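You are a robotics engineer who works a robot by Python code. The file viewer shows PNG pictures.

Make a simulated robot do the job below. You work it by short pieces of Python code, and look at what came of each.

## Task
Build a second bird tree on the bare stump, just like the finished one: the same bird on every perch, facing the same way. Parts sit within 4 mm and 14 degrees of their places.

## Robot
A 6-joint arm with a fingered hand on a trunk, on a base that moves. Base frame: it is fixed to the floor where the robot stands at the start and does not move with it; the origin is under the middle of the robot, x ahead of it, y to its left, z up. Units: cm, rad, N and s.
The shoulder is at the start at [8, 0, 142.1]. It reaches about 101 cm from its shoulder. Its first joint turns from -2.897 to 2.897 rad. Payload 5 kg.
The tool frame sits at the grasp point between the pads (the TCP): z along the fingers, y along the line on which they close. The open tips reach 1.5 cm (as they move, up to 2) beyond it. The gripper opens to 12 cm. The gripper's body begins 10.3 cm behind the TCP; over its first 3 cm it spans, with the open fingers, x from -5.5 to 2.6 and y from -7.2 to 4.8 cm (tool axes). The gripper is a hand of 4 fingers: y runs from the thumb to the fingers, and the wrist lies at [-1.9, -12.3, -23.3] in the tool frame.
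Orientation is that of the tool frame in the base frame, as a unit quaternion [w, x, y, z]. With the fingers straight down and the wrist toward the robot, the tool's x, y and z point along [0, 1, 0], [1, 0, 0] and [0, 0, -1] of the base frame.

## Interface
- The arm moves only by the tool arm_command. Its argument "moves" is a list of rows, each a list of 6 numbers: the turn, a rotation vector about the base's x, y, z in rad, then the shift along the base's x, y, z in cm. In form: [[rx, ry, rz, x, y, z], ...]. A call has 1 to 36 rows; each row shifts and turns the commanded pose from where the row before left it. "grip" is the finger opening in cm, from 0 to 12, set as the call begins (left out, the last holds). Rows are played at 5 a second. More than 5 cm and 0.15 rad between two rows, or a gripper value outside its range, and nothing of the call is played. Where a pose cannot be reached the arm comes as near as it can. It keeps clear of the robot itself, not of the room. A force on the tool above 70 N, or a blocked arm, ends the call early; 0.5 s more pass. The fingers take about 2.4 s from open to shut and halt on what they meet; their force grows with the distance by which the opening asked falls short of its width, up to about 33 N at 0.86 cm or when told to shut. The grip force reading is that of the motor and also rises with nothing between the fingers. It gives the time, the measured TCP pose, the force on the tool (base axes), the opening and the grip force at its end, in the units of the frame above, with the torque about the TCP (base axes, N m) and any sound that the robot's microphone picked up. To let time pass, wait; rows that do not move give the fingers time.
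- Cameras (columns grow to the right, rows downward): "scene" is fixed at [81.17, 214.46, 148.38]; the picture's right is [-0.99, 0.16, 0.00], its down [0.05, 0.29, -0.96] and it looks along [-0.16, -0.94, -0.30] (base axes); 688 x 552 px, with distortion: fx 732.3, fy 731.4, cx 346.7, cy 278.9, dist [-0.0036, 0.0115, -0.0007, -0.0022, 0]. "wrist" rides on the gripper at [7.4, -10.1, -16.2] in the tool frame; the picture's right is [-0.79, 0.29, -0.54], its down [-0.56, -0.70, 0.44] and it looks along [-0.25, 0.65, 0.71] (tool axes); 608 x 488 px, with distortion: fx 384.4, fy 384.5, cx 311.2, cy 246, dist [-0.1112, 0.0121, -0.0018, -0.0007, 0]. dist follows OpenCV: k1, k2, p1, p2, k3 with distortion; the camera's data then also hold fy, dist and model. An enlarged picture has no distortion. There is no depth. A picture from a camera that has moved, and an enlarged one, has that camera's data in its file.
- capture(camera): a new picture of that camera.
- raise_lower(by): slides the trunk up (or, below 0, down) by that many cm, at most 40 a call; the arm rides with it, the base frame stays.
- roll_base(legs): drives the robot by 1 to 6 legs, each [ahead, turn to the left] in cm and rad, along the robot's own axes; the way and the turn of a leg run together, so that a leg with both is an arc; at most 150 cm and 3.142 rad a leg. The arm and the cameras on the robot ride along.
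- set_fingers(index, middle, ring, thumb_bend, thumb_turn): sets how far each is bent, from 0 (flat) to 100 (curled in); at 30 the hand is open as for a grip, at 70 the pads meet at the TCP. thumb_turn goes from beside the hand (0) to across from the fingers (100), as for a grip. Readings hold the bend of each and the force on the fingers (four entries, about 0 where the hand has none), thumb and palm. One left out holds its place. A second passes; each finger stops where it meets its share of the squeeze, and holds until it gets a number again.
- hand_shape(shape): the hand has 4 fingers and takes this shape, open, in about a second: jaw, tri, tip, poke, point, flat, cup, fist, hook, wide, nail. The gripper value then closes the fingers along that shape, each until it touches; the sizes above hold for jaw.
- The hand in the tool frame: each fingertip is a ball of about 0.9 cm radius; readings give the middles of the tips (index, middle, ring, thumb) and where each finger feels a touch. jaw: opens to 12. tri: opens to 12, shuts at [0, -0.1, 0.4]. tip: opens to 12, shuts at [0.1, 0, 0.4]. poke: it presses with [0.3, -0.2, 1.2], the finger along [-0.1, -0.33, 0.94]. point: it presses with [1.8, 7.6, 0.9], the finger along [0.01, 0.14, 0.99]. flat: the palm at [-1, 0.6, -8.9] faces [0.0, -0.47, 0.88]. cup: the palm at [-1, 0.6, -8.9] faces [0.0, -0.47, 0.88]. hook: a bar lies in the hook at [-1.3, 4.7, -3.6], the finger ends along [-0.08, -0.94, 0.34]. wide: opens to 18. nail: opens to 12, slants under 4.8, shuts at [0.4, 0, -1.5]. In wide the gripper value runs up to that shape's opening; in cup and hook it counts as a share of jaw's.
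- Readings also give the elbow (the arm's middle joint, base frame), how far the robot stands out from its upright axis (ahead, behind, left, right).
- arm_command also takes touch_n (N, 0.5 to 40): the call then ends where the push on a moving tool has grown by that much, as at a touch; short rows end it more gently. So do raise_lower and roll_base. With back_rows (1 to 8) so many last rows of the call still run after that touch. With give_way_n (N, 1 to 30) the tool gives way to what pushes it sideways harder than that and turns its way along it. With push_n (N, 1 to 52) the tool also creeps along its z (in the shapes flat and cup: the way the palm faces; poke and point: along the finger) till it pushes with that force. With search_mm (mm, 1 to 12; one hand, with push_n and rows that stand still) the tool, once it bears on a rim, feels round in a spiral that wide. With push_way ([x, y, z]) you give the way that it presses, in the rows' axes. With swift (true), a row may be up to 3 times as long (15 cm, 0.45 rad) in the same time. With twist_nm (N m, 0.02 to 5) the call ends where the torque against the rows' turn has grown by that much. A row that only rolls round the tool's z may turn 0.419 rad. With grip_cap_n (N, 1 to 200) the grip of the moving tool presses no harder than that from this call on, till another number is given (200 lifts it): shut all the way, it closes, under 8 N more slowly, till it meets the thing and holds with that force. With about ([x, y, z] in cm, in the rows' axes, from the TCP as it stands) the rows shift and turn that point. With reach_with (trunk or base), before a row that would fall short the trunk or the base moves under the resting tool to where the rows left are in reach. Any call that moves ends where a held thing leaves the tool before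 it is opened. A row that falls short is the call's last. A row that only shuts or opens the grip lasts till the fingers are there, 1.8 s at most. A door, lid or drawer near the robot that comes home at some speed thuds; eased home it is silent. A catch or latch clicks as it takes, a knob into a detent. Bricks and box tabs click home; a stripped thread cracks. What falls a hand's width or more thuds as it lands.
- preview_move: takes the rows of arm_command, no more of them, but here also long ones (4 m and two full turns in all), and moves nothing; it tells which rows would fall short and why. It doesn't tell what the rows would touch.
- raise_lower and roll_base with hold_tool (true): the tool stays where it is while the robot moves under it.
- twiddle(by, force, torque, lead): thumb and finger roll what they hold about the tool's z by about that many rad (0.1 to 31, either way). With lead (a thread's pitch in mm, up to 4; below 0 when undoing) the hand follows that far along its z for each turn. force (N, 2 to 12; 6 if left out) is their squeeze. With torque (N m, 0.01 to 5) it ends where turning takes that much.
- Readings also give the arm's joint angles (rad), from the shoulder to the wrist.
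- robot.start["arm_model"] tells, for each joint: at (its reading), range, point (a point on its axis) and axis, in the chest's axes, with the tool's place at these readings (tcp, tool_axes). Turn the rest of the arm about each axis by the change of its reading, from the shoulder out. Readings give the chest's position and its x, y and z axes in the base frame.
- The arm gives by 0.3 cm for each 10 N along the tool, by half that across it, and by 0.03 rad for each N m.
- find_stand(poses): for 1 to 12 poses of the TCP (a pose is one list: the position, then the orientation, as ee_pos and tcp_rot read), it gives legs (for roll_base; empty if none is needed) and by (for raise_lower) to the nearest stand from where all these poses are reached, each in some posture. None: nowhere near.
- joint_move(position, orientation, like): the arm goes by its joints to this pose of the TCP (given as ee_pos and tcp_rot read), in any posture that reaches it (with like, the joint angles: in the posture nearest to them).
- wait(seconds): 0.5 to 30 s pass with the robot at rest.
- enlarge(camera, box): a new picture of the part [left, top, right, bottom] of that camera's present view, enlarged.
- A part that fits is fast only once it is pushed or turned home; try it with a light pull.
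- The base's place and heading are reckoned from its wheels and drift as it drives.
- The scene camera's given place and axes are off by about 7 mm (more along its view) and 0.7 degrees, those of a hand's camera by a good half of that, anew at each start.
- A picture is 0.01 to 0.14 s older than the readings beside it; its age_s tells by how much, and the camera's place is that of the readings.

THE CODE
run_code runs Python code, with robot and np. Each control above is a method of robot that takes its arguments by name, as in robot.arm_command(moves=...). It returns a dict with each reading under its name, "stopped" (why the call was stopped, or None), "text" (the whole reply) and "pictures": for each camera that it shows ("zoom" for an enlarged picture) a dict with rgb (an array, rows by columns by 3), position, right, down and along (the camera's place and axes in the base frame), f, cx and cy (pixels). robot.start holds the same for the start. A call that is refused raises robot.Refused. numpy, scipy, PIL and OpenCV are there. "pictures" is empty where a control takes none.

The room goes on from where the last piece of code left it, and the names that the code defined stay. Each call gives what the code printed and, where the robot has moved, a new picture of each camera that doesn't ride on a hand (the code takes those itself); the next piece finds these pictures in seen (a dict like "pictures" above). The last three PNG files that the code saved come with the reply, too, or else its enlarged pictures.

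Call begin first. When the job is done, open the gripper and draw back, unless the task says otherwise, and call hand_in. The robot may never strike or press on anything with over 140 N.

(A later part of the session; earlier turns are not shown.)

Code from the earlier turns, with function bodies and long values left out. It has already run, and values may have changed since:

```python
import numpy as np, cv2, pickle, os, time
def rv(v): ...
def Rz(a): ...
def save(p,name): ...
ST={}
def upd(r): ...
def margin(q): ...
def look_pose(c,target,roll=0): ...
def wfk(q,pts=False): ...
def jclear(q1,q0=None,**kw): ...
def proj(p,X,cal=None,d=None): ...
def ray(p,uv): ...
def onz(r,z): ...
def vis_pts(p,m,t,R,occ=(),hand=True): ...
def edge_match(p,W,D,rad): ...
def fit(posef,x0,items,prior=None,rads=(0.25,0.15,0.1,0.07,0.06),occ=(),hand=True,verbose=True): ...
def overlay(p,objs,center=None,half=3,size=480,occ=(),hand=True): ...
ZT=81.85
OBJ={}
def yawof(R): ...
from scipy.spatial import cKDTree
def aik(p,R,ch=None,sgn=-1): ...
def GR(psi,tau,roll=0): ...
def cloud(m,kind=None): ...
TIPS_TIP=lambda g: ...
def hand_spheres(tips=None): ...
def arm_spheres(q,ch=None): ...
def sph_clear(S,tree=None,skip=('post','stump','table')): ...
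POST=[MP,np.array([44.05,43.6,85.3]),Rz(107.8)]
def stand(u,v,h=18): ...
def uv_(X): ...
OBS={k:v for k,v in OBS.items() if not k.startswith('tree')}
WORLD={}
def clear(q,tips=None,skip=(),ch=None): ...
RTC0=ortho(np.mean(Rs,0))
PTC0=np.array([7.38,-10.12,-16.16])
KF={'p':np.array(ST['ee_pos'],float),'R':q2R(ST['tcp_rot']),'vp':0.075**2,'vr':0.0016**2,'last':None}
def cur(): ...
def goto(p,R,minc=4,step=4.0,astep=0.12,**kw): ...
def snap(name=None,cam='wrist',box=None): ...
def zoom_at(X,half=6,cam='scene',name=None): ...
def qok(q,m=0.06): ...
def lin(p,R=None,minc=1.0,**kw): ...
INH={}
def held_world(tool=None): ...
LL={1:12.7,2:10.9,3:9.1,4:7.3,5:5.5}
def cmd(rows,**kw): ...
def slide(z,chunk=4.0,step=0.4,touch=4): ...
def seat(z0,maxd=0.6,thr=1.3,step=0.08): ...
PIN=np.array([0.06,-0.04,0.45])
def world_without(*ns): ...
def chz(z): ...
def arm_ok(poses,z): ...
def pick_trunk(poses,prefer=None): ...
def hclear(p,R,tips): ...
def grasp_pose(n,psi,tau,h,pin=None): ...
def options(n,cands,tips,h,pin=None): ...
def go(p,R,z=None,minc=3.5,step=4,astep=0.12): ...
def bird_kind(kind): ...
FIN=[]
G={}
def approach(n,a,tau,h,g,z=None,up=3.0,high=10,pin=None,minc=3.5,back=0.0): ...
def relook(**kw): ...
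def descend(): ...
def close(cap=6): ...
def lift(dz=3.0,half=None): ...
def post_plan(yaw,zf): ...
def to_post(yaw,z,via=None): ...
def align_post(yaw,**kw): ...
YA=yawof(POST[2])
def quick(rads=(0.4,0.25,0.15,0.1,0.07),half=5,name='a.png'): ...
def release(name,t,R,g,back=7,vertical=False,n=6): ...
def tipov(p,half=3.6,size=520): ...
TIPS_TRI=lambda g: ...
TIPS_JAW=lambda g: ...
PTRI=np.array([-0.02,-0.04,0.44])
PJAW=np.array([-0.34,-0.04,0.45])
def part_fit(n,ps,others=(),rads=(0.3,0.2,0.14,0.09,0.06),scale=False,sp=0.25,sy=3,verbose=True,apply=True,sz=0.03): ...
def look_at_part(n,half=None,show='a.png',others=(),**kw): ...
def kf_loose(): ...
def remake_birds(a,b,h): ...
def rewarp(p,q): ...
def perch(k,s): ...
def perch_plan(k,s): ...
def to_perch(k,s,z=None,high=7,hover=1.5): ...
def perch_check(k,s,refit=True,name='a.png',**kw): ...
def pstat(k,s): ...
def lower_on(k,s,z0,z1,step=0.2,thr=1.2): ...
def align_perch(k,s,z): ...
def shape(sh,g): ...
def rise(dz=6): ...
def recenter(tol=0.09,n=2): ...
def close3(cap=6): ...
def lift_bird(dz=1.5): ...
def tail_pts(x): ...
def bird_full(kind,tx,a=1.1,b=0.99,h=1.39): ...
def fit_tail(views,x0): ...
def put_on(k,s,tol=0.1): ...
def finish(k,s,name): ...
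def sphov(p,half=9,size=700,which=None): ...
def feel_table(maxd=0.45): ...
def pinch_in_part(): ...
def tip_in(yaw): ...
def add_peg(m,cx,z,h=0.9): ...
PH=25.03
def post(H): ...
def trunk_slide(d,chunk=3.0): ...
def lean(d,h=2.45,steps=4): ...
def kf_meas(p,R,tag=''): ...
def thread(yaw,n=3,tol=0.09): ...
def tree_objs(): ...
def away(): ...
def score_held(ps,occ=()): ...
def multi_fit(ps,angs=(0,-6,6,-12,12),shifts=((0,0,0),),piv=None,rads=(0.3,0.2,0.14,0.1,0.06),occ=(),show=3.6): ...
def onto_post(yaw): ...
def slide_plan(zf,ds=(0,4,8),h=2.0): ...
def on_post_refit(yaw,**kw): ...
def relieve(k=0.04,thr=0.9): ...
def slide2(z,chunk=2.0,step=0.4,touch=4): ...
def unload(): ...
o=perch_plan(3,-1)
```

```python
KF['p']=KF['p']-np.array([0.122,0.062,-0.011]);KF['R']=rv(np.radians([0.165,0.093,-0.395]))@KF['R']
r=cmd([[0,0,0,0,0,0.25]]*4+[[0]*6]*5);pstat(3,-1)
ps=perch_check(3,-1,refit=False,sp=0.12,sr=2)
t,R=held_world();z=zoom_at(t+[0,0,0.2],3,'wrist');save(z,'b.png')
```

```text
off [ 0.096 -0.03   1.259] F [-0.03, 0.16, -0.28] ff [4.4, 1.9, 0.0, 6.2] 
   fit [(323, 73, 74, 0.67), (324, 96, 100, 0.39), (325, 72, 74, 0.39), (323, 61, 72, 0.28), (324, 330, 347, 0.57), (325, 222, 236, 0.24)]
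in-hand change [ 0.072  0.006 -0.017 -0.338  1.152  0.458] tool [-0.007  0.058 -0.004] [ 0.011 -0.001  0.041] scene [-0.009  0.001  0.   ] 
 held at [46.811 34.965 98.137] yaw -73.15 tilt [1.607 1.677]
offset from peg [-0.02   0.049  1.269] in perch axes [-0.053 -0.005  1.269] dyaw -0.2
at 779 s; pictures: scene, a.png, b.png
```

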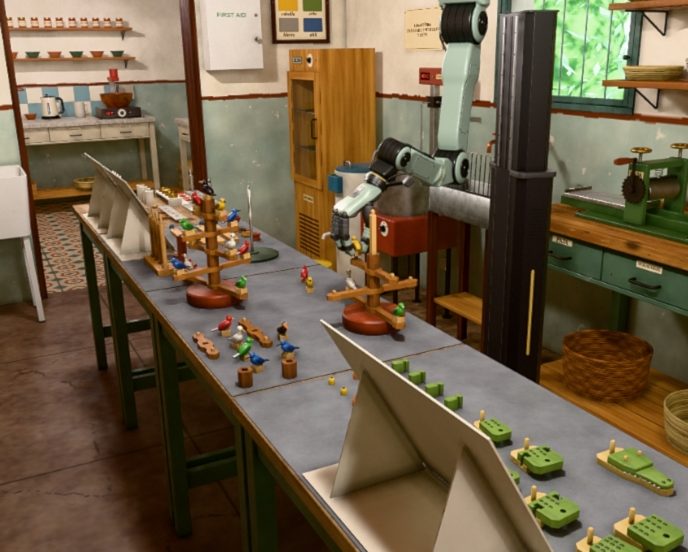

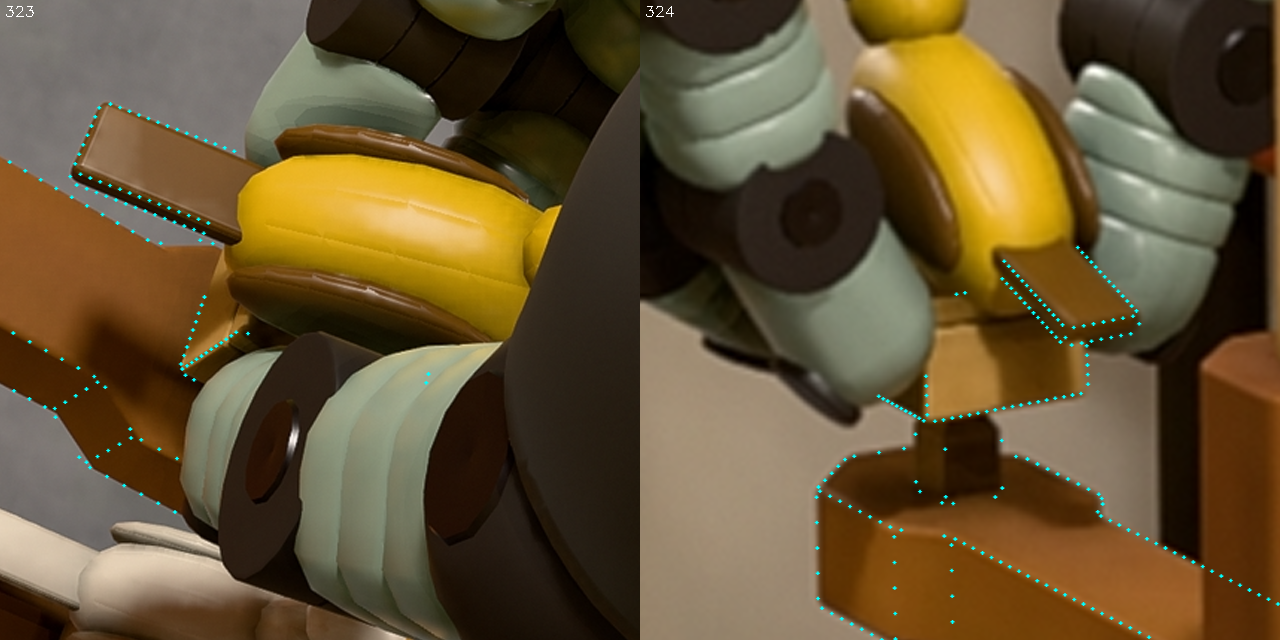

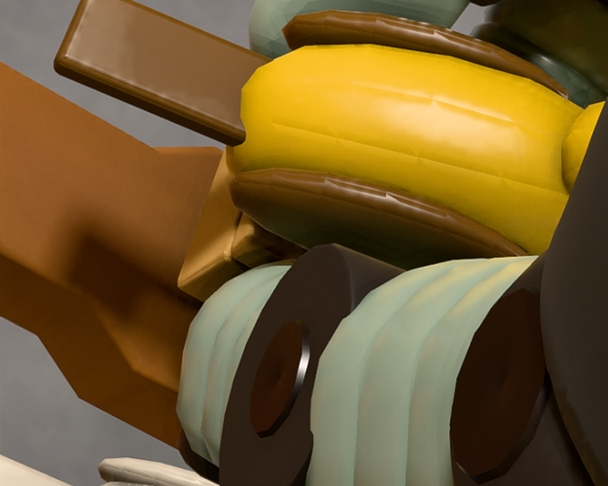

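```python
def sag(k,s,show=None,x0=None):
    m,t,R=OBJ['L%d'%k];tp,Rp=perch(k,s);p=zoom_at(tp,7);ax=Rp[:,1];occ=[o for kk,o in OBJ.items() if kk!='L%d'%k and np.linalg.norm(o[1]-t)<16]+([(INH['m'],*held_world())] if INH.get('m') is not None else [])
    pv=t+Rp[:,0]*1.5
    def posef(x,kk):
        D=rv(ax*np.radians(x[0]))@Rz(x[1]);return pv+D@(t-pv),D@R
    best=None
    for a0 in ((0,1.5,3) if x0 is None else x0):
        x=fit(posef,[a0,0],[(p,m)],prior=lambda x:np.r_[x[0]/10,x[1]/2],rads=(0.25,0.15,0.08,0.05),occ=occ,verbose=False)
        tt,RR=posef(x,0);v=vis_pts(p,m,tt,RR,occ);W=m.P[v]@RR.T+tt;q,nn,ok,w=edge_match(p,W,m.D[v]@RR.T,0.06);d=np.abs(((proj(p,W)-q)*nn).sum(1));sc=(ok*w*np.exp(-0.5*(d/1.2)**2)).mean()
        if best is None or sc>best[0]: best=(sc,x)
    x=best[1];drop=np.radians(x[0])*(LL[k]-1.5)
    if show: save(overlay(p,[(m,*posef(x,0))],center=tp,half=4,size=640,occ=occ),show)
    return round(float(drop),2),round(float(x[1]),2),round(float(best[0]),2)
print(sag(3,-1))
tp,Rp=perch(3,-1);t,R=held_world();d=tp+Rp@np.array([0.07,0,1.1])-t;cmd([[0,0,0,*d],[0]*6])
for i in range(5):
    r=cmd([[0,0,0,0,0,-0.17]]+[[0]*6]*5);pstat(3,-1);sg=sag(3,-1,'a.png');print('   sag',sg)
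    if sg[0]>0.2 or r['mean force'][2]>1: break
```

```text
(-0.01, 0.09, 0.76)
off [0.072 0.003 0.926] F [0.13, 0.15, -0.22] ff [4.1, 2.0, 0.1, 6.0] 
   sag (-0.01, 0.12, 0.76)
off [0.075 0.003 0.754] F [0.3, 0.04, -0.2] ff [4.1, 2.0, 0.0, 6.0] 
   sag (-0.01, 0.31, 0.76)
off [0.078 0.004 0.582] F [-0.04, 0.03, -0.4] ff [4.2, 2.0, 0.0, 6.0] 
   sag (-0.01, 0.31, 0.76)
off [0.081 0.004 0.409] F [0.04, -0.24, -0.08] ff [4.0, 2.0, 0.0, 6.0] 
   sag (-0.01, 0.31, 0.76)
off [0.085 0.003 0.236] F [-0.2, 0.27, 0.21] ff [4.2, 1.8, 0.0, 5.9] 
   sag (0.02, 0.04, 0.76)
at 787 s; pictures: scene, a.png
```

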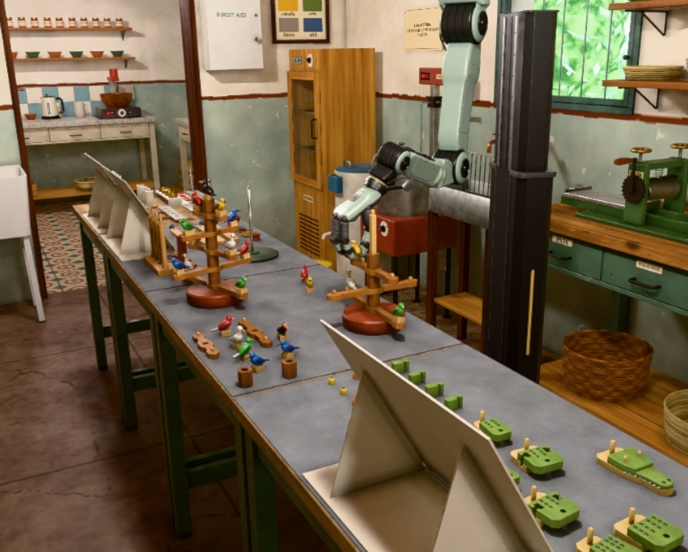

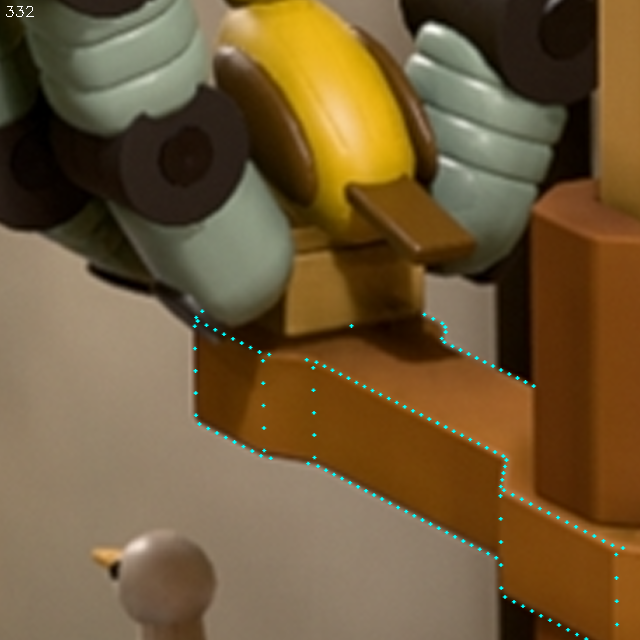

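```python
r=cmd([[0,0,0,0,0,-0.12]]+[[0]*6]*5);pstat(3,-1);print(sag(3,-1))
release('b3-',*perch(3,-1),3.6,back=7,vertical=True);kf_loose();print(sag(3,-1))
ps=look_at_part('b3-',sz=0.3,others=[OBJ['L3']]);print(OBJ['b3-'][1]-perch(3,-1)[0])
```

```text
off [0.088 0.005 0.112] F [-0.25, 0.07, 0.1] ff [4.1, 1.9, 0.0, 6.0] 
(0.03, 0.26, 0.75)
hand jaw 3.36 [58.0, 58.0, 58.0, 59.0, 100.0] [[0.81, 2.59, 0.51], [-1.43, 2.76, 0.48], [-3.6, 2.62, -0.04], [-0.06, -2.79, 0.4]]
t 792.9 pos [47.22, 35.07, 106.38] F [0.2, 0.1, -0.1] T [0.01, 0.01, 0.0] open 3.36 gf 0.1 ff [0.1, 0.0, 0.0, 0.1, 0.0, 0.1] stop None
(0.09, 0.39, 0.75)
   fit [(335, 89, 89, 0.97), (336, 114, 119, 0.52), (337, 89, 89, 0.59), (335, 86, 119, 0.66), (337, 262, 295, 0.31)]
b3- moved [ 0.091 -0.114 -0.02   1.295] tool [-0.022  0.218  0.207] [ 0.032  0.018 -0.049]
[ 0.091 -0.114 -0.02 ]
at 793 s; pictures: scene, a.png
```

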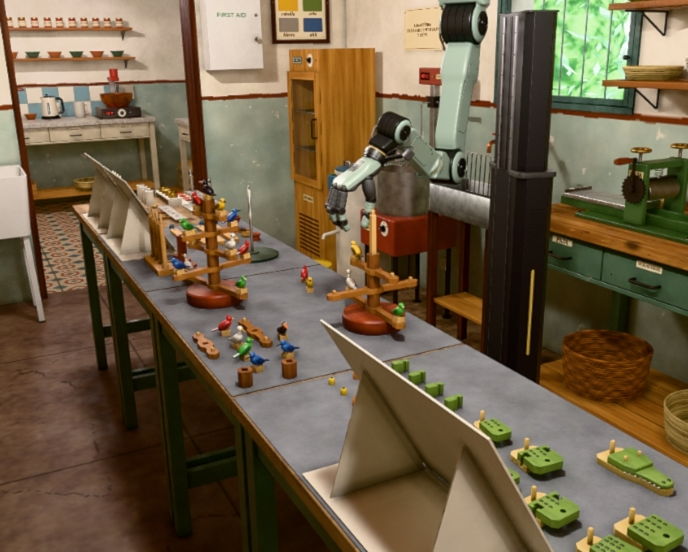

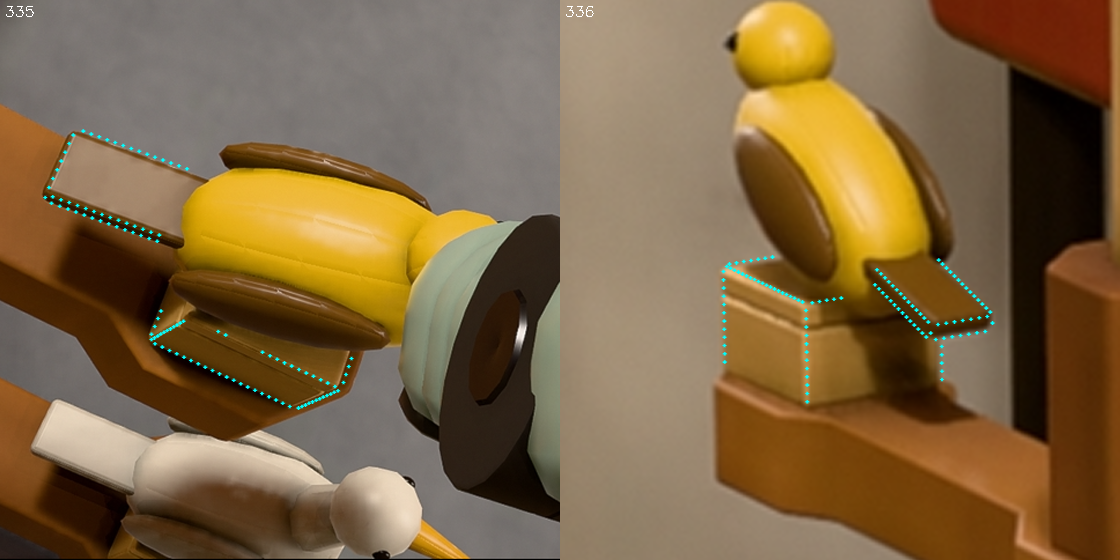

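```python
rise(5);lin(cur()[0]+[3,-6,2],minc=2)
def feas(p,R,st,tree,up=6):
    b=None
    for z in list(range(100,156,5))+[155.7]:
        ch=(st[0]+[0,0,z],st[1]);cs=[];ms=[]
        for dz in (0,up):
            q=aik(p+[0,0,dz],R,ch)
            if not qok(q): break
            A=arm_spheres(q,ch);cs.append(sph_clear(A,tree,skip=('post',))[0]);ms.append(min(margin(q),q[3]-0.36))
        else:
            sc=min(min(cs),7)+min(min(ms),0.3)*8
            if b is None or sc>b[0]: b=(sc,z,min(cs),min(ms))
    return None if b is None or b[2]<2.5 else (b[1],round(b[2],1),round(float(b[3]),2))
STS={'now':(np.zeros(3),np.eye(3)),'R0':stand(12,0),'R8':stand(12,8),'M':stand(12,20),'M35':stand(12,35),'L50':stand(12,50),'L58':stand(12,58),'L66':stand(12,66)}
world_without();tr=WORLD['tree']
def row(name,p,R): print('%-22s'%name,' | '.join('%s %s'%(k,f) for k,st in STS.items() for f in [feas(p,R,st,tr)] if f))
for n in ['white1','red1','blue1','blue2','green1','toucan','yellow2','red2']:
    for a,pin,tips in ((0,PTRI,TIPS_TRI(3.6)),(180,PJAW,TIPS_JAW(3.6))):
        world_without(n);p,R=grasp_pose(n,yawof(OBJ[n][2])+a,0,1.3,pin);hc=hclear(p,R,tips)[:2];row('%s ψ%.0f %s'%(n,yawof(R)%360,hc),p,R)
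world_without()
```

```text
white1 ψ126 (1.14, 'L5') R0 (145, 6.5, 0.25) | R8 (150, 7.6, 0.06) | M (150, 3.0, 0.23)
white1 ψ306 (0.38, 'L4') 
red1 ψ189 (1.76, 'FIN') 
red1 ψ9 (0.29, 'L4')   L50 (115, 3.2, 0.07)
blue1 ψ41 (1.03, 'green1') M35 (135, 7.5, 0.36) | L50 (130, 7.1, 0.37) | L58 (125, 8.3, 0.35) | L66 (120, 9.8, 0.36)
blue1 ψ221 (0.68, 'sp1') 
blue2 ψ36 (1.77, 'toucan') M (145, 2.9, 0.18) | M35 (150, 8.9, 0.35) | L50 (145, 8.9, 0.52) | L58 (135, 8.0, 0.39) | L66 (130, 8.8, 0.38)
blue2 ψ216 (2.05, 'sp2') R8 (130, 3.9, 0.15)
green1 ψ215 (0.8, 'white1') 
green1 ψ35 (-0.97, 'white1') M35 (135, 4.9, 0.36) | L50 (135, 8.4, 0.38) | L58 (130, 8.5, 0.44) | L66 (120, 8.9, 0.45)
toucan ψ104 (-0.24, 'L4') 
toucan ψ284 (0.24, 'L4') 
yellow2 ψ91 (3.85, 'red2') now (140, 11.5, 0.55) | R0 (135, 6.3, 0.14) | R8 (145, 15.7, 0.41) | M (140, 11.3, 0.45) | M35 (135, 8.4, 0.38) | L50 (135, 9.0, 0.51) | L58 (130, 9.2, 0.54) | L66 (115, 8.0, 0.22)
yellow2 ψ271 (3.85, 'FIN') 
red2 ψ257 (3.52, 'FIN') 
red2 ψ77 (4.81, 'yellow2') now (140, 11.4, 0.52) | R0 (135, 6.4, 0.14) | R8 (140, 11.3, 0.33) | M (140, 11.5, 0.54) | M35 (135, 10.1, 0.47) | L50 (125, 8.2, 0.47) | L58 (115, 7.8, 0.44)
at 795 s; pictures: scene
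```

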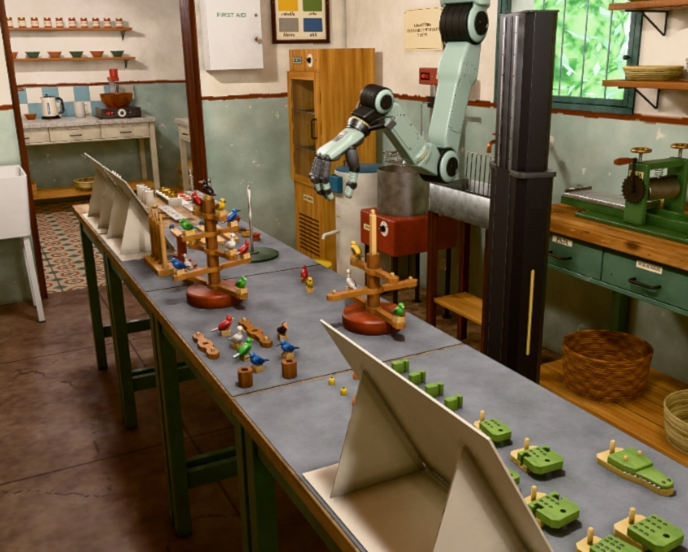

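```python
def perch0(k,s):
    if k==6: return POST[1]+[0,0,PH],YA+180
    y=YA+90*((k+1)%2)+(0 if s>0 else 180);return POST[1]+Rz(y)[:,0]*LL[k]+[0,0,5*(k-1)+1.4],y
for k,s in [(2,1),(2,-1),(3,1),(4,1),(4,-1),(5,1),(5,-1),(6,1)]:
    t,y=perch0(k,s)
    for a,pin,tips in ((0,PTRI,TIPS_TRI(3.6)),(180,PJAW,TIPS_JAW(3.6))):
        R=GR(y+a,0);p=t+[0,0,1.3]-R@pin;row('%d%+d %s ψ%.0f %s'%(k,s,'tri' if a==0 else 'jaw',(y+a)%360,hclear(p,R,tips)[:2]),p,R)
for psi in (17,62,107,152,197):
    R=GR(psi,27);p=POST[1]+[0,0,16.4]-R@PIN
    print('post ψ',psi,' | '.join('%s %s'%(k,f) for k,st in STS.items() for f in [feas(p,R,st,tr,up=13.5)] if f))
for n in ['L4','L5']:
    for a in (0,180):
        world_without(n);p,R=grasp_pose(n,yawof(OBJ[n][2])+a,25,1.4,PIN);row('%s ψ%.0f %s'%(n,yawof(R)%360,hclear(p,R,TIPS_TIP(4))[:2]),p,R)
world_without()
```

```text
2+1 tri ψ197 (1.06, 'L2') now (155, 10.6, 0.42) | R0 (150, 10.6, 0.3) | R8 (150, 10.6, 0.19)
2+1 jaw ψ17 (1.06, 'L2') L58 (150, 12.8, 0.32) | L66 (150, 12.8, 0.42)
2-1 tri ψ17 (1.02, 'L2') M35 (155.7, 6.3, 0.12) | L50 (155, 9.1, 0.3) | L58 (155, 10.0, 0.41) | L66 (150, 10.3, 0.41)
2-1 jaw ψ197 (1.07, 'L2') now (145, 9.5, 0.37) | R0 (155, 10.2, 0.41) | R8 (155, 9.2, 0.3) | M (155.7, 6.4, 0.17)
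3+1 tri ψ107 (0.99, 'L3') now (150, 12.2, 0.4) | R0 (155, 12.0, 0.35) | R8 (155, 12.2, 0.37) | M (155.7, 12.2, 0.3) | L50 (155.7, 12.2, 0.3) | L58 (155, 12.2, 0.4) | L66 (155, 12.2, 0.37)
3+1 jaw ψ287 (1.05, 'L3') 
4+1 tri ψ197 (2.3, 'post') now (155.7, 15.2, 0.21) | R0 (155.7, 15.2, 0.17)
4+1 jaw ψ17 (4.45, 'post') L50 (155.7, 16.3, 0.09) | L58 (155.7, 16.3, 0.2) | L66 (155.7, 16.3, 0.28)
4-1 tri ψ17 (2.3, 'post') L50 (155.7, 13.1, 0.08) | L58 (155.7, 14.1, 0.19) | L66 (155.7, 14.7, 0.29)
4-1 jaw ψ197 (4.42, 'post') now (155, 14.8, 0.31) | R0 (155.7, 14.0, 0.18) | R8 (155.7, 12.5, 0.08)
5+1 tri ψ107 (1.07, 'post') now (155.7, 18.4, 0.28) | R0 (155.7, 17.4, 0.12) | R8 (155.7, 17.7, 0.12) | M (155.7, 18.4, 0.06) | L50 (155.7, 18.7, 0.15) | L58 (155.7, 18.6, 0.13) | L66 (155.7, 18.6, 0.13)
5+1 jaw ψ287 (3.43, 'post') 
5-1 tri ψ287 (1.11, 'post') 
5-1 jaw ψ107 (3.43, 'post') now (155.7, 19.6, 0.26) | R0 (155.7, 19.6, 0.13) | R8 (155.7, 19.6, 0.08) | M35 (155.7, 18.7, 0.09) | L50 (155.7, 17.5, 0.12) | L58 (155.7, 17.2, 0.14) | L66 (155.7, 17.4, 0.18)
6+1 tri ψ287 (1.59, 'post') 
6+1 jaw ψ107 (1.58, 'post') now (155.7, 21.1, 0.18) | L66 (155.7, 19.6, 0.07)
post ψ 17 L58 (155.7, 15.1, 0.18) | L66 (155, 15.1, 0.31)
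post ψ 62 now (155.7, 15.2, 0.26) | R0 (155.7, 15.2, 0.1) | L50 (155.7, 15.2, 0.16) | L58 (155, 15.2, 0.31) | L66 (155, 15.2, 0.32)
post ψ 107 now (150, 15.1, 0.34) | R0 (155.7, 15.1, 0.15) | M35 (155.7, 15.0, 0.11)
post ψ 152 now (155, 15.2, 0.31) | R0 (155.7, 15.2, 0.23) | R8 (155.7, 15.0, 0.12)
post ψ 197 
L4 ψ108 (-0.13, 'red1') now (135, 6.2, 0.38) | R0 (150, 6.3, 0.59) | R8 (155, 6.3, 0.32) | M (155, 6.3, 0.19)
L4 ψ288 (-0.13, 'toucan') 
L5 ψ108 (1.14, 'white1') R0 (135, 3.8, 0.33) | R8 (135, 3.8, 0.4)
L5 ψ288 (0.82, 'white1')
at 795 s; pictures: none, as the robot has not moved
```

```python
STS={'now':(np.zeros(3),np.eye(3)),'R-20':stand(12,-20),'R-10':stand(12,-10),'R0':stand(12,0),'R8':stand(12,8),'L45':stand(12,45),'L52':stand(12,52),'L58':stand(12,58),'L66':stand(12,66)}
def two(p,R,tips):
    S=hand_spheres(tips).copy();S[:,:3]=S[:,:3]@R.T+p;o=[]
    for n,ob in list(OBJ.items())+[('FIN',None)]:
        if n==CURN or (ob is not None and np.linalg.norm(ob[1]-p)>30): continue
        C=np.vstack([cloud(m)@B.T+t for m,t,B in (FIN if ob is None else [ob])]);o.append((round(float((cKDTree(C).query(S[:,:3])[0]-S[:,3]).min()),2),n))
    return sorted(o)[:3]
for CURN,a,taus,pin,tips,h in [('L4',0,(0,10,18,25),PIN,TIPS_TIP(3.8),1.4),('toucan',0,(0,20),PTRI,TIPS_TRI(3.2),1.35),('red1',0,(0,15),PTRI,TIPS_TRI(3.6),1.35),('red1',180,(0,15,-15),PJAW,TIPS_JAW(3.6),1.35),('white1',0,(0,),PTRI,TIPS_TRI(3.6),1.35),('L5',0,(0,15,25),PIN,TIPS_TIP(4),1.4)]:
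    for tau in taus:
        p,R=grasp_pose(CURN,yawof(OBJ[CURN][2])+a,tau,h,pin);row('%s ψ%.0f τ%d %s'%(CURN,yawof(R)%360,tau,two(p,R,tips)),p,R)
```

```text
L4 ψ108 τ0 [(0.28, 'red1'), (1.81, 'toucan'), (3.01, 'white1')] R-20 (140, 5.8, 0.39) | R-10 (150, 6.7, 0.31) | R0 (155, 6.7, 0.31) | R8 (155.7, 5.6, 0.42)
L4 ψ108 τ10 [(-0.38, 'red1'), (1.96, 'toucan'), (3.13, 'white1')] now (140, 5.8, 0.07) | R-20 (140, 7.3, 0.54) | R-10 (150, 7.3, 0.42) | R0 (155, 7.1, 0.36) | R8 (155.7, 6.0, 0.42)
L4 ψ108 τ18 [(-0.5, 'red1'), (2.07, 'toucan'), (3.23, 'white1')] now (140, 6.5, 0.1) | R-20 (130, 7.9, 0.7) | R-10 (145, 7.2, 0.68) | R0 (155, 7.9, 0.33) | R8 (155.7, 6.7, 0.36)
L4 ψ108 τ25 [(-0.13, 'red1'), (2.12, 'toucan'), (3.31, 'white1')] now (135, 6.2, 0.38) | R-20 (145, 6.3, 0.42) | R-10 (150, 6.3, 0.44) | R0 (150, 6.3, 0.59) | R8 (155, 6.3, 0.32)
toucan ψ104 τ0 [(-0.04, 'L4'), (4.69, 'L2'), (4.77, 'white1')] R-10 (150, 3.3, 0.36)
toucan ψ104 τ20 [(0.1, 'L4'), (5.04, 'white1'), (5.87, 'L2')] R-20 (145, 3.1, 0.47) | R-10 (155, 3.9, 0.28) | R0 (155.7, 2.5, 0.52)
red1 ψ189 τ0 [(1.76, 'FIN'), (2.24, 'white1'), (2.85, 'L4')] 
red1 ψ189 τ15 [(2.16, 'L5'), (2.23, 'white1'), (2.87, 'L4')] 
red1 ψ9 τ0 [(0.31, 'L4'), (2.08, 'white1'), (3.84, 'L5')] 
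red1 ψ9 τ15 [(-0.05, 'L4'), (2.08, 'white1'), (4.15, 'L5')] L52 (130, 3.8, 0.32) | L58 (125, 3.8, 0.24)
red1 ψ9 τ-15 [(0.96, 'L4'), (2.09, 'white1'), (3.33, 'L5')] 
white1 ψ126 τ0 [(1.17, 'L5'), (1.42, 'L4'), (3.05, 'green1')] R-20 (125, 6.4, 0.18) | R-10 (140, 8.1, 0.09) | R0 (145, 6.5, 0.25) | R8 (150, 7.6, 0.07)
L5 ψ108 τ0 [(1.01, 'white1'), (4.58, 'red1'), (6.6, 'L4')] R-10 (125, 5.5, 0.2) | R0 (135, 5.5, 0.23) | R8 (140, 6.5, 0.18)
L5 ψ108 τ15 [(1.09, 'white1'), (4.0, 'red1'), (6.56, 'L4')] R-20 (110, 4.5, 0.26) | R-10 (125, 5.9, 0.42) | R0 (135, 5.7, 0.34) | R8 (140, 6.7, 0.19)
L5 ψ108 τ25 [(1.14, 'white1'), (3.3, 'red1'), (5.87, 'FIN')] R-10 (130, 2.9, 0.32) | R0 (135, 3.8, 0.33) | R8 (135, 3.8, 0.4)
at 795 s; pictures: none, as the robot has not moved
```

```python
def feas2(p,R,st,tree,up=5):
    b=None
    for z in list(range(100,156,3))+[155.7]:
        ch=(st[0]+[0,0,z],st[1]);cs=[];ms=[]
        for dz in (0,up):
            q=aik(p+[0,0,dz],R,ch)
            if not qok(q): break
            A=arm_spheres(q,ch);d,i=tree.query(A[:,:3]);d=d-A[:,3];k=d.argmin();c=min((float(d[k]),tuple(np.round(uv_(tree.data[i[k]])[0]).tolist())),sph_clear(A,None,skip=('post',)),key=lambda x:x[0]);cs.append(c);ms.append(min(margin(q),q[3]-0.36))
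        else:
            c=min(cs,key=lambda x:x[0]);sc=min(c[0],7)+min(min(ms),0.3)*4
            if b is None or sc>b[0]: b=(sc,z,round(c[0],1),c[1],round(float(min(ms)),2))
    return b and b[1:]
world_without('red1');tr2=WORLD['tree']
for a,pin,vs in ((0,PTRI,(-30,-20,-10,-5,0,5,10,15)),(180,PJAW,(0,10,20,30,40,45,50,55,60))):
    p,R=grasp_pose('red1',yawof(OBJ['red1'][2])+a,0,1.35,pin)
    for v in vs: print(a,v,feas2(p,R,stand(12,v),tr2),feas2(p,R,stand(18,v),tr2))
world_without()
```

```text
0 -30 None (121, -2.5, (82.0, -5.0, 106.0), 0.21)
0 -20 (115, -1.8, (81.0, -2.0, 103.0), 0.06) (133, -1.5, (82.0, -4.0, 111.0), 0.28)
0 -10 (127, 0.0, (81.0, 0.0, 102.0), 0.1) (139, 0.0, (82.0, -4.0, 111.0), 0.29)
0 -5 (130, 0.7, (81.0, 0.0, 102.0), 0.06) (139, 0.5, (81.0, 0.0, 102.0), 0.37)
0 0 (130, 0.6, (81.0, 0.0, 102.0), 0.14) (142, 1.3, (82.0, -4.0, 111.0), 0.26)
0 5 (130, 0.8, (81.0, 0.0, 102.0), 0.15) (142, 1.7, (81.0, 0.0, 102.0), 0.26)
0 10 (130, 1.4, (81.0, 0.0, 102.0), 0.09) (142, 2.2, (81.0, 0.0, 102.0), 0.22)
0 15 (127, 1.3, (81.0, 0.0, 102.0), 0.14) (142, 2.9, (81.0, 0.0, 102.0), 0.12)
180 0 None None
180 10 None (139, 3.8, (56.0, 28.0, 111.0), 0.11)
180 20 (127, -2.7, (56.0, 27.0, 110.0), 0.14) (142, -0.0, (56.0, 28.0, 111.0), 0.18)
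180 30 (130, -4.8, (56.0, 28.0, 111.0), 0.1) (142, -2.0, (56.0, 28.0, 111.0), 0.23)
180 40 (121, -0.8, (56.0, 28.0, 105.0), 0.22) (139, 0.4, (56.0, 28.0, 111.0), 0.28)
180 45 (118, 1.4, (56.0, 37.0, 98.0), 0.23) (139, 3.3, (56.0, 28.0, 111.0), 0.14)
180 50 (115, 3.2, (56.0, 37.0, 98.0), 0.07) (133, 4.7, (56.0, 28.0, 110.0), 0.29)
180 55 None (130, 7.0, (56.0, 28.0, 110.0), 0.2)
180 60 None (124, 7.9, (56.0, 37.0, 98.0), 0.13)
at 795 s; pictures: none, as the robot has not moved
```

```python
print(cur()[0],ST['joint angles'],ST['stands out'])
for c,t,roll in [([35,5,128],[25,8,0],0),([30,10,130],[25,20,0],0),([28,-5,130],[30,0,0],0),([30,20,130],[20,40,0],0),([25,-15,128],[25,-10,0],0)]:
    p,R=look_pose(c,t,roll);q=aik(p,R);print(c,p,q,qok(q),clear(q) if q is not None else None)
```

```text
[ 50.054  29.102 113.413] [-0.644, 0.176, 0.0, 2.147, -0.22, -1.698, 0.295] [57.8, 29.6, 34.1, 33.8]
[35, 5, 128] [ 30.222   2.769 108.246] [ 0.177 -0.039  0.     2.247  0.35  -2.419 -0.023] False (22.388296898527333, 'table')
[30, 10, 130] [ 26.844   8.076 109.891] [-0.023 -0.087  0.     2.353  0.445 -2.432 -0.029] False (24.109118765050486, 'table')
[28, -5, 130] [ 24.266  -5.391 109.902] [ 0.7   -0.164  0.     2.444  0.378 -2.442 -0.109] False (24.263292943042522, 'table')
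[30, 20, 130] [ 27.41   19.003 109.744] [-0.397  0.03   0.     2.199  0.543 -2.343  0.031] False (17.911142283104027, 'parts')
[25, -15, 128] [ 20.882 -13.366 108.04 ] [ 1.142 -0.147  0.     2.361  0.335 -2.397 -0.106] False (22.349494733009184, 'table')
at 795 s; pictures: none, as the robot has not moved
```

```python
def find_view(target,box,n=1500,minc=8,seed_=0):
    rng=np.random.default_rng(seed_);C=[];q0=np.array(ST['joint angles'])
    for i in range(n):
        c=rng.uniform(box[0],box[1]);roll=rng.uniform(-120,120);t=np.array(target)+rng.normal(size=3)*8
        p,R=look_pose(c,t,roll);q=aik(p,R)
        if not qok(q,0.12) or q[1]<0.0 or q[3]>2.2: continue
        C.append((np.linalg.norm(q-q0),i,c,roll,p,R,q))
    for x in sorted(C,key=lambda x:x[0])[:60]:
        if clear(x[6])[0]>minc: print(x[2],round(x[3]),x[4],x[6],clear(x[6]));return x[4],x[5]
o=find_view([25,12,10],([20,-25,115],[40,20,140]))
```

```text
at 795 s; pictures: none, as the robot has not moved
```

```python
for tg,box in [([25,12,10],([-10,-55,115],[40,0,150])),([35,25,20],([10,-50,115],[40,0,150])),([40,40,20],([10,-40,115],[40,10,150]))]:
    o=find_view(tg,box);print(tg,o is not None)
z=robot.enlarge(camera='scene',box=[400,150,688,430])['pictures']['zoom'];save(z,'a.png')
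z=robot.enlarge(camera='scene',box=[40,200,400,552])['pictures']['zoom'];save(z,'b.png')
```

```text
[25, 12, 10] False
[35, 25, 20] False
[40, 40, 20] False
at 795 s; pictures: a.png, b.png
```

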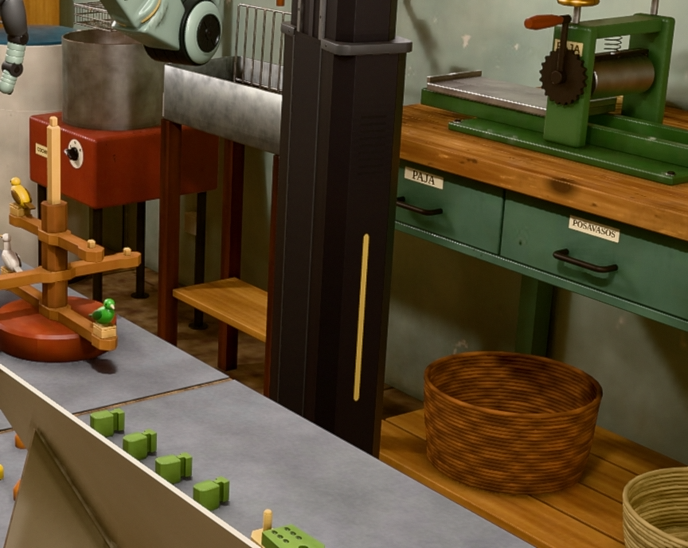

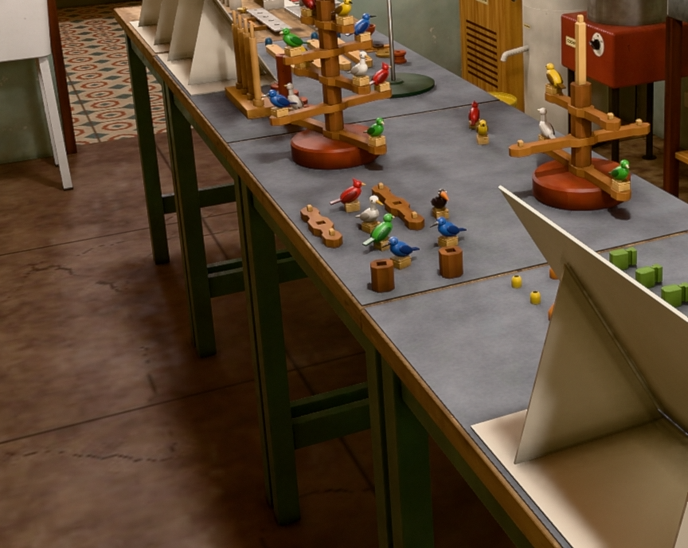

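```python
def find_view2(pts,n=6000,minc=10,seed_=0,zmin=105,rmax=62):
    rng=np.random.default_rng(seed_);C=[];q0=np.array(ST['joint angles']);pts=np.atleast_2d(pts).astype(float)
    for i in range(n):
        q=np.array([rng.uniform(-1,1.2),rng.uniform(0.05,1.0),0,rng.uniform(0.8,2.25),rng.uniform(-1.5,1.5),rng.uniform(-1.88,-0.5),rng.uniform(-2.6,2.6)])
        a,B=wfk(q)
        if a[2]<zmin or np.hypot(a[0],a[1])>rmax or np.hypot(a[0],a[1])<33: continue
        c=a+B@PTC0;Y=(pts-c)@(B@RTC0)
        if (Y[:,2]<5).any(): continue
        uv=Y[:,:2]/Y[:,2:]*384+[311,246]
        if (uv[:,0]<20).any() or (uv[:,0]>330).any() or (uv[:,1]<20).any() or (uv[:,1]>470).any(): continue
        C.append((np.linalg.norm(q-q0),i,q,a,B,uv))
    print(len(C))
    for x in sorted(C,key=lambda x:x[0])[:60]:
        if clear(x[2])[0]>minc: print(x[2],x[3],x[5],clear(x[2]));return x[3],x[4]
o=find_view2([[29,-30,20],[29,0,20]]) or find_view2([[29,-30,20]])
```

```text
0
7
[ 0.214  0.189  0.     2.017 -0.629 -1.851  1.208] [ 53.714 -21.122 110.523] [[273.627 467.017]] (26.918508599778455, 'table')
at 795 s; pictures: none, as the robot has not moved
```

```python
s=snap(cam='scene')
b=onz(ray(s,(259,254)),ZT+1);print('rod base',b,uv_(b));c,v=ray(s,(249,186));k=np.linalg.norm((b-c)[:2])/np.linalg.norm(v[:2]);print('rod top',c+v*k)
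z=snap(cam='scene',box=[400,150,688,430])
for nm,uv in [('sink leg',(228,370)),('red leg',(140,298)),('red leg2',(198,328))]:
    X=onz(ray(z,uv),0);print(nm,X,uv_(X))
for h in (80,85,90,95):
    print('bench edge at h',h,[uv_(onz(ray(z,uv),h))[0].round(0) for uv in [(400,135),(686,208)]], 'sink front',[uv_(onz(ray(z,uv),h))[0].round(0) for uv in [(163,66),(280,96)]])
for h in (15,20,25): print('shelf edge',h,[uv_(onz(ray(z,uv),h))[0].round(0) for uv in [(380,447),(570,540)]])
```

```text
rod base [ 68.759 -27.929  82.868] [[ 56.763 -47.81   82.868]]
rod top [ 70.826 -28.02  106.338]
sink leg [ -41.844 -133.714    0.   ] [[ -81.116 -114.239    0.   ]]
red leg [ -34.247 -197.045    0.   ] [[ -93.461 -176.819    0.   ]]
red leg2 [ -43.822 -167.128    0.   ] [[ -93.323 -145.407    0.   ]]
bench edge at h 80 [array([-72., -46.,  80.]), array([-74.,  24.,  80.])] sink front [array([ -78., -144.,   80.]), array([-78., -93.,  80.])]
bench edge at h 85 [array([-57., -29.,  85.]), array([-58.,  35.,  85.])] sink front [array([ -62., -120.,   85.]), array([-62., -73.,  85.])]
bench edge at h 90 [array([-41., -13.,  90.]), array([-42.,  46.,  90.])] sink front [array([-46., -97.,  90.]), array([-46., -53.,  90.])]
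bench edge at h 95 [array([-25.,   4.,  95.]), array([-26.,  58.,  95.])] sink front [array([-30., -73.,  95.]), array([-30., -34.,  95.])]
shelf edge 15 [array([-60., -32.,  15.]), array([-63.,  16.,  15.])]
shelf edge 20 [array([-53., -24.,  20.]), array([-55.,  22.,  20.])]
shelf edge 25 [array([-45., -17.,  25.]), array([-47.,  29.,  25.])]
at 795 s; pictures: 1155_zoom.png
```

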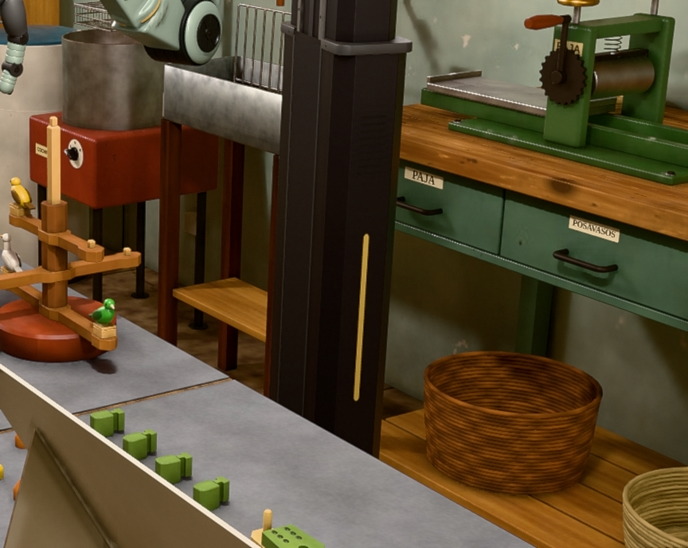

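```python
OBS['rod']=(69.8,-28,2.5,0,110);OBS['rodbase']=(68.8,-28,9,0,85)
o=find_view2([[25,-25,20]],n=25000,seed_=2,zmin=108,rmax=60)
if o: goto(o[0],o[1],minc=6);upd(robot.wait(seconds=0.5));p=snap('a.png');print(ST['stands out'],cur()[0])
```

```text
0
at 795 s; pictures: none, as the robot has not moved
```

```python
q=np.array([0.214,0.189,0,2.017,-0.629,-1.851,1.208]);a,B=wfk(q);print(clear(q),jclear(q))
goto(a,B,minc=6);upd(robot.wait(seconds=0.5));p=snap('a.png');print(ST['stands out'],cur()[0])
```

```text
(12.539459031172802, 'rod') (11.696165722875255, 'parts')
[60.1, 29.6, 33.8, 33.8] [ 53.785 -21.277 110.331]
at 799 s; pictures: scene, a.png
```

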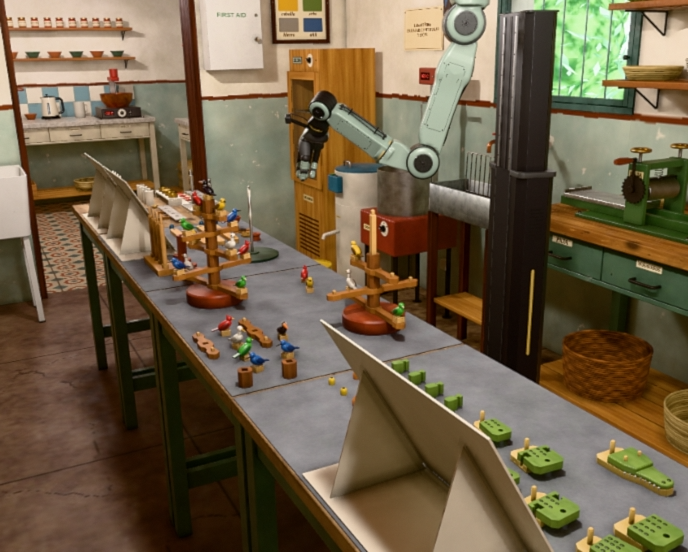

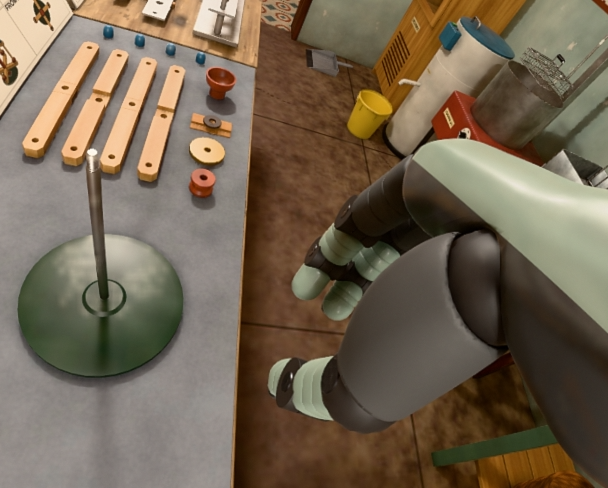

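```python
for uv in [(240,486),(300,486),(400,486),(435,460),(480,486),(550,430),(480,460)]:
    print(uv,[np.r_[onz(ray(p,uv),h)[:2],uv_(onz(ray(p,uv),h))[0][:2]].round(0) for h in (0,15,30)])
def find_view3(pts,n=20000,minc=8,seed_=0,zmin=100):
    rng=np.random.default_rng(seed_);C=[];q0=np.array(ST['joint angles']);pts=np.atleast_2d(pts).astype(float)
    for i in range(n):
        q=np.array([rng.uniform(-0.3,1.4),rng.uniform(0.05,1.2),0,rng.uniform(0.6,2.25),rng.uniform(-2,2),rng.uniform(-1.9,-0.5),rng.uniform(-2.8,2.8)])
        a,B=wfk(q)
        if a[2]<zmin or np.hypot(a[0],a[1])>70 or np.hypot(a[0],a[1])<33: continue
        c=a+B@PTC0;Y=(pts-c)@(B@RTC0)
        if (Y[:,2]<5).any(): continue
        uv=Y[:,:2]/Y[:,2:]*384+[311,246]
        if (uv[:,0]<0).any() or (uv[:,0]>600).any() or (uv[:,1]<0).any() or (uv[:,1]>480).any() or ((uv[:,0]>260)&(uv[:,1]>130)&(uv[:,1]<440)).any(): continue
        X=onz((c,(pts[0]-c)/np.linalg.norm(pts[0]-c)),ZT)
        if uv_(X)[0][0]>40: continue
        C.append((np.linalg.norm(q-q0),i,q,a,B,uv))
    print(len(C))
    for x in sorted(C,key=lambda x:x[0])[:60]:
        if clear(x[2])[0]>minc: print(x[2],x[3],x[5],clear(x[2]));return x[3],x[4]
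o=find_view3([[15,-18,15]])
```

```text
(240, 486) [array([ 31., -24.,  23., -32.]), array([ 35., -22.,  26., -32.]), array([ 38., -21.,  29., -31.])]
(300, 486) [array([ 13., -29.,   4., -31.]), array([ 18., -27.,   9., -31.]), array([ 24., -25.,  15., -31.])]
(400, 486) [array([-23., -38., -33., -29.]), array([-13., -35., -23., -29.]), array([ -4., -32., -13., -29.])]
(435, 460) [array([-37., -50., -50., -37.]), array([-25., -46., -38., -36.]), array([-14., -41., -26., -35.])]
(480, 486) [array([-58., -46., -70., -26.]), array([-44., -42., -55., -26.]), array([-31., -38., -41., -27.])]
(550, 430) [array([-101.,  -79., -120.,  -44.]), array([ -82.,  -71., -100.,  -42.]), array([-63., -63., -80., -41.])]
(480, 460) [array([-58., -56., -73., -35.]), array([-44., -51., -58., -34.]), array([-31., -45., -43., -34.])]
56
[ 0.136  0.15   0.     1.875 -0.211 -1.72   0.951] [ 56.718  -7.621 101.748] [[327.019 467.926]] (14.262647146243806, 'rod')
at 799 s; pictures: none, as the robot has not moved
```

```python
o=find_view3([[12,-10,15]],n=30000,seed_=3) or o
goto(o[0],o[1],minc=6);upd(robot.wait(seconds=0.5));p=snap('a.png');print(ST['stands out'],cur()[0])
```

```text
62
[ 0.342  0.374  0.     2.    -0.232 -1.822  1.527] [ 64.133 -21.843 119.264] [[530.711 471.422]] (8.088283697014393, 'rod')
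[66.2, 29.6, 33.8, 33.8] [ 64.171 -21.894 119.5  ]
at 801 s; pictures: scene, a.png
```

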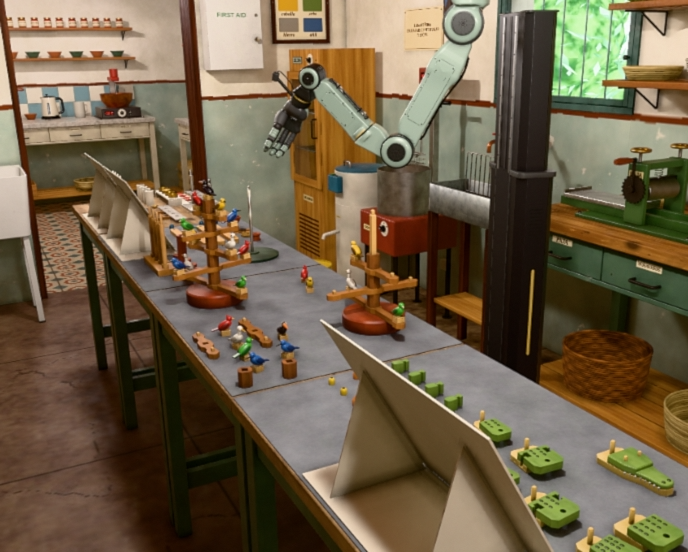

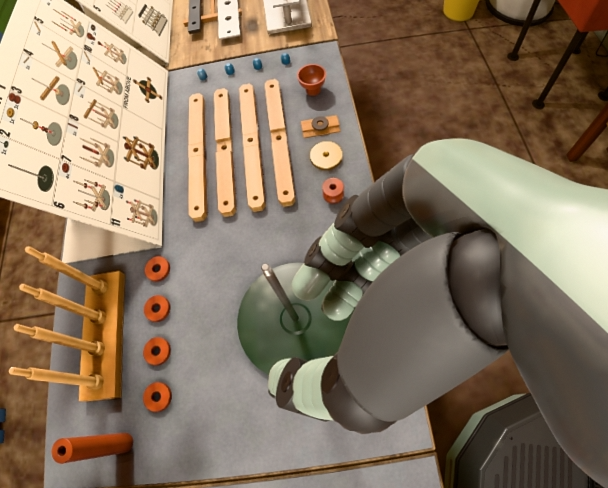

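```python
z=snap(cam='wrist',box=[420,340,608,488]);save(z,'a.png')
for uv in [(441,484),(447,452),(460,432),(473,415),(500,402),(526,393)]:
    print(uv,[ (onz(ray(p,uv),h)[:2].round(0),round(float(np.linalg.norm(onz(ray(p,uv),h)[:2])))) for h in (10,20,30)])
```

```text
(441, 484) [(array([31.,  1.]), 31), (array([33., -1.]), 33), (array([36., -2.]), 36)]
(447, 452) [(array([30., -9.]), 31), (array([32., -9.]), 34), (array([ 35., -10.]), 36)]
(460, 432) [(array([ 26., -15.]), 30), (array([ 29., -15.]), 33), (array([ 32., -16.]), 35)]
(473, 415) [(array([ 23., -21.]), 31), (array([ 26., -20.]), 33), (array([ 29., -20.]), 35)]
(500, 402) [(array([ 14., -25.]), 29), (array([ 18., -25.]), 31), (array([ 22., -24.]), 33)]
(526, 393) [(array([  6., -29.]), 30), (array([ 10., -28.]), 30), (array([ 15., -27.]), 31)]
at 801 s; pictures: a.png
```

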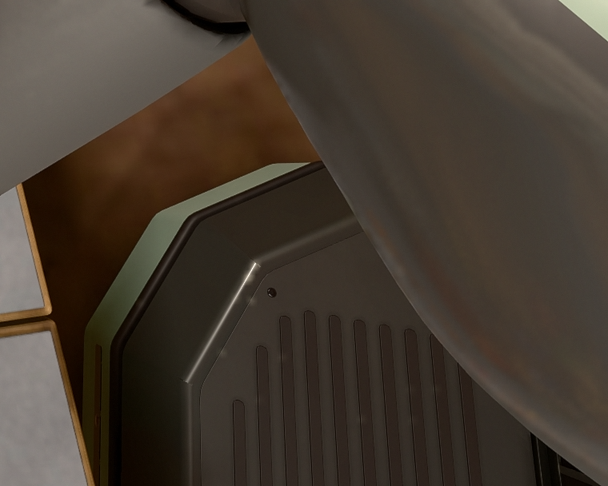

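```python
goto(np.array([45.,0,118]),GR(90,0),minc=6)
tasks=[]
for n,a,tau,pin,h in [('red1',0,0,PTRI,1.35),('white1',0,0,PTRI,1.35),('toucan',0,0,PTRI,1.35),('L4',0,0,PIN,1.4),('L4',0,25,PIN,1.4),('L5',0,25,PIN,1.4),('blue2',180,0,PJAW,1.35),('green1',0,0,PTRI,1.35)]:
    tasks.append((n+('%d'%tau if tau else ''),*grasp_pose(n,yawof(OBJ[n][2])+a,tau,h,pin)))
for k,s,a,pin in [(2,1,0,PTRI),(2,-1,180,PJAW),(3,1,0,PTRI)]:
    t,y=perch0(k,s);R=GR(y+a,0);tasks.append(('P%d%+d'%(k,s),t+[0,0,1.3]-R@pin,R))
world_without();tr=WORLD['tree']
print('      ',[t[0] for t in tasks])
for u,v in [(12,-10),(12,0),(16,-8),(16,0),(16,8),(20,-3),(20,4),(20,12),(24,0),(24,8),(24,16)]:
    print((u,v),[ (lambda f:'-' if f is None else '%.1f/%.2f'%(f[1],f[3]))(feas2(p_,R_,stand(u,v),tr)) for _,p_,R_ in tasks])
```

```text
Traceback (most recent call last):
  File "code158", line 1, in <module>
    goto(np.array([45.,0,118]),GR(90,0),minc=6)
    ~~~~^^^^^^^^^^^^^^^^^^^^^^^^^^^^^^^^^^^^^^^
RuntimeError: no ik [ 0.076 -0.011  0.     2.589  0.049 -1.933 -0.044]
at 801 s; pictures: none, as the robot has not moved
```

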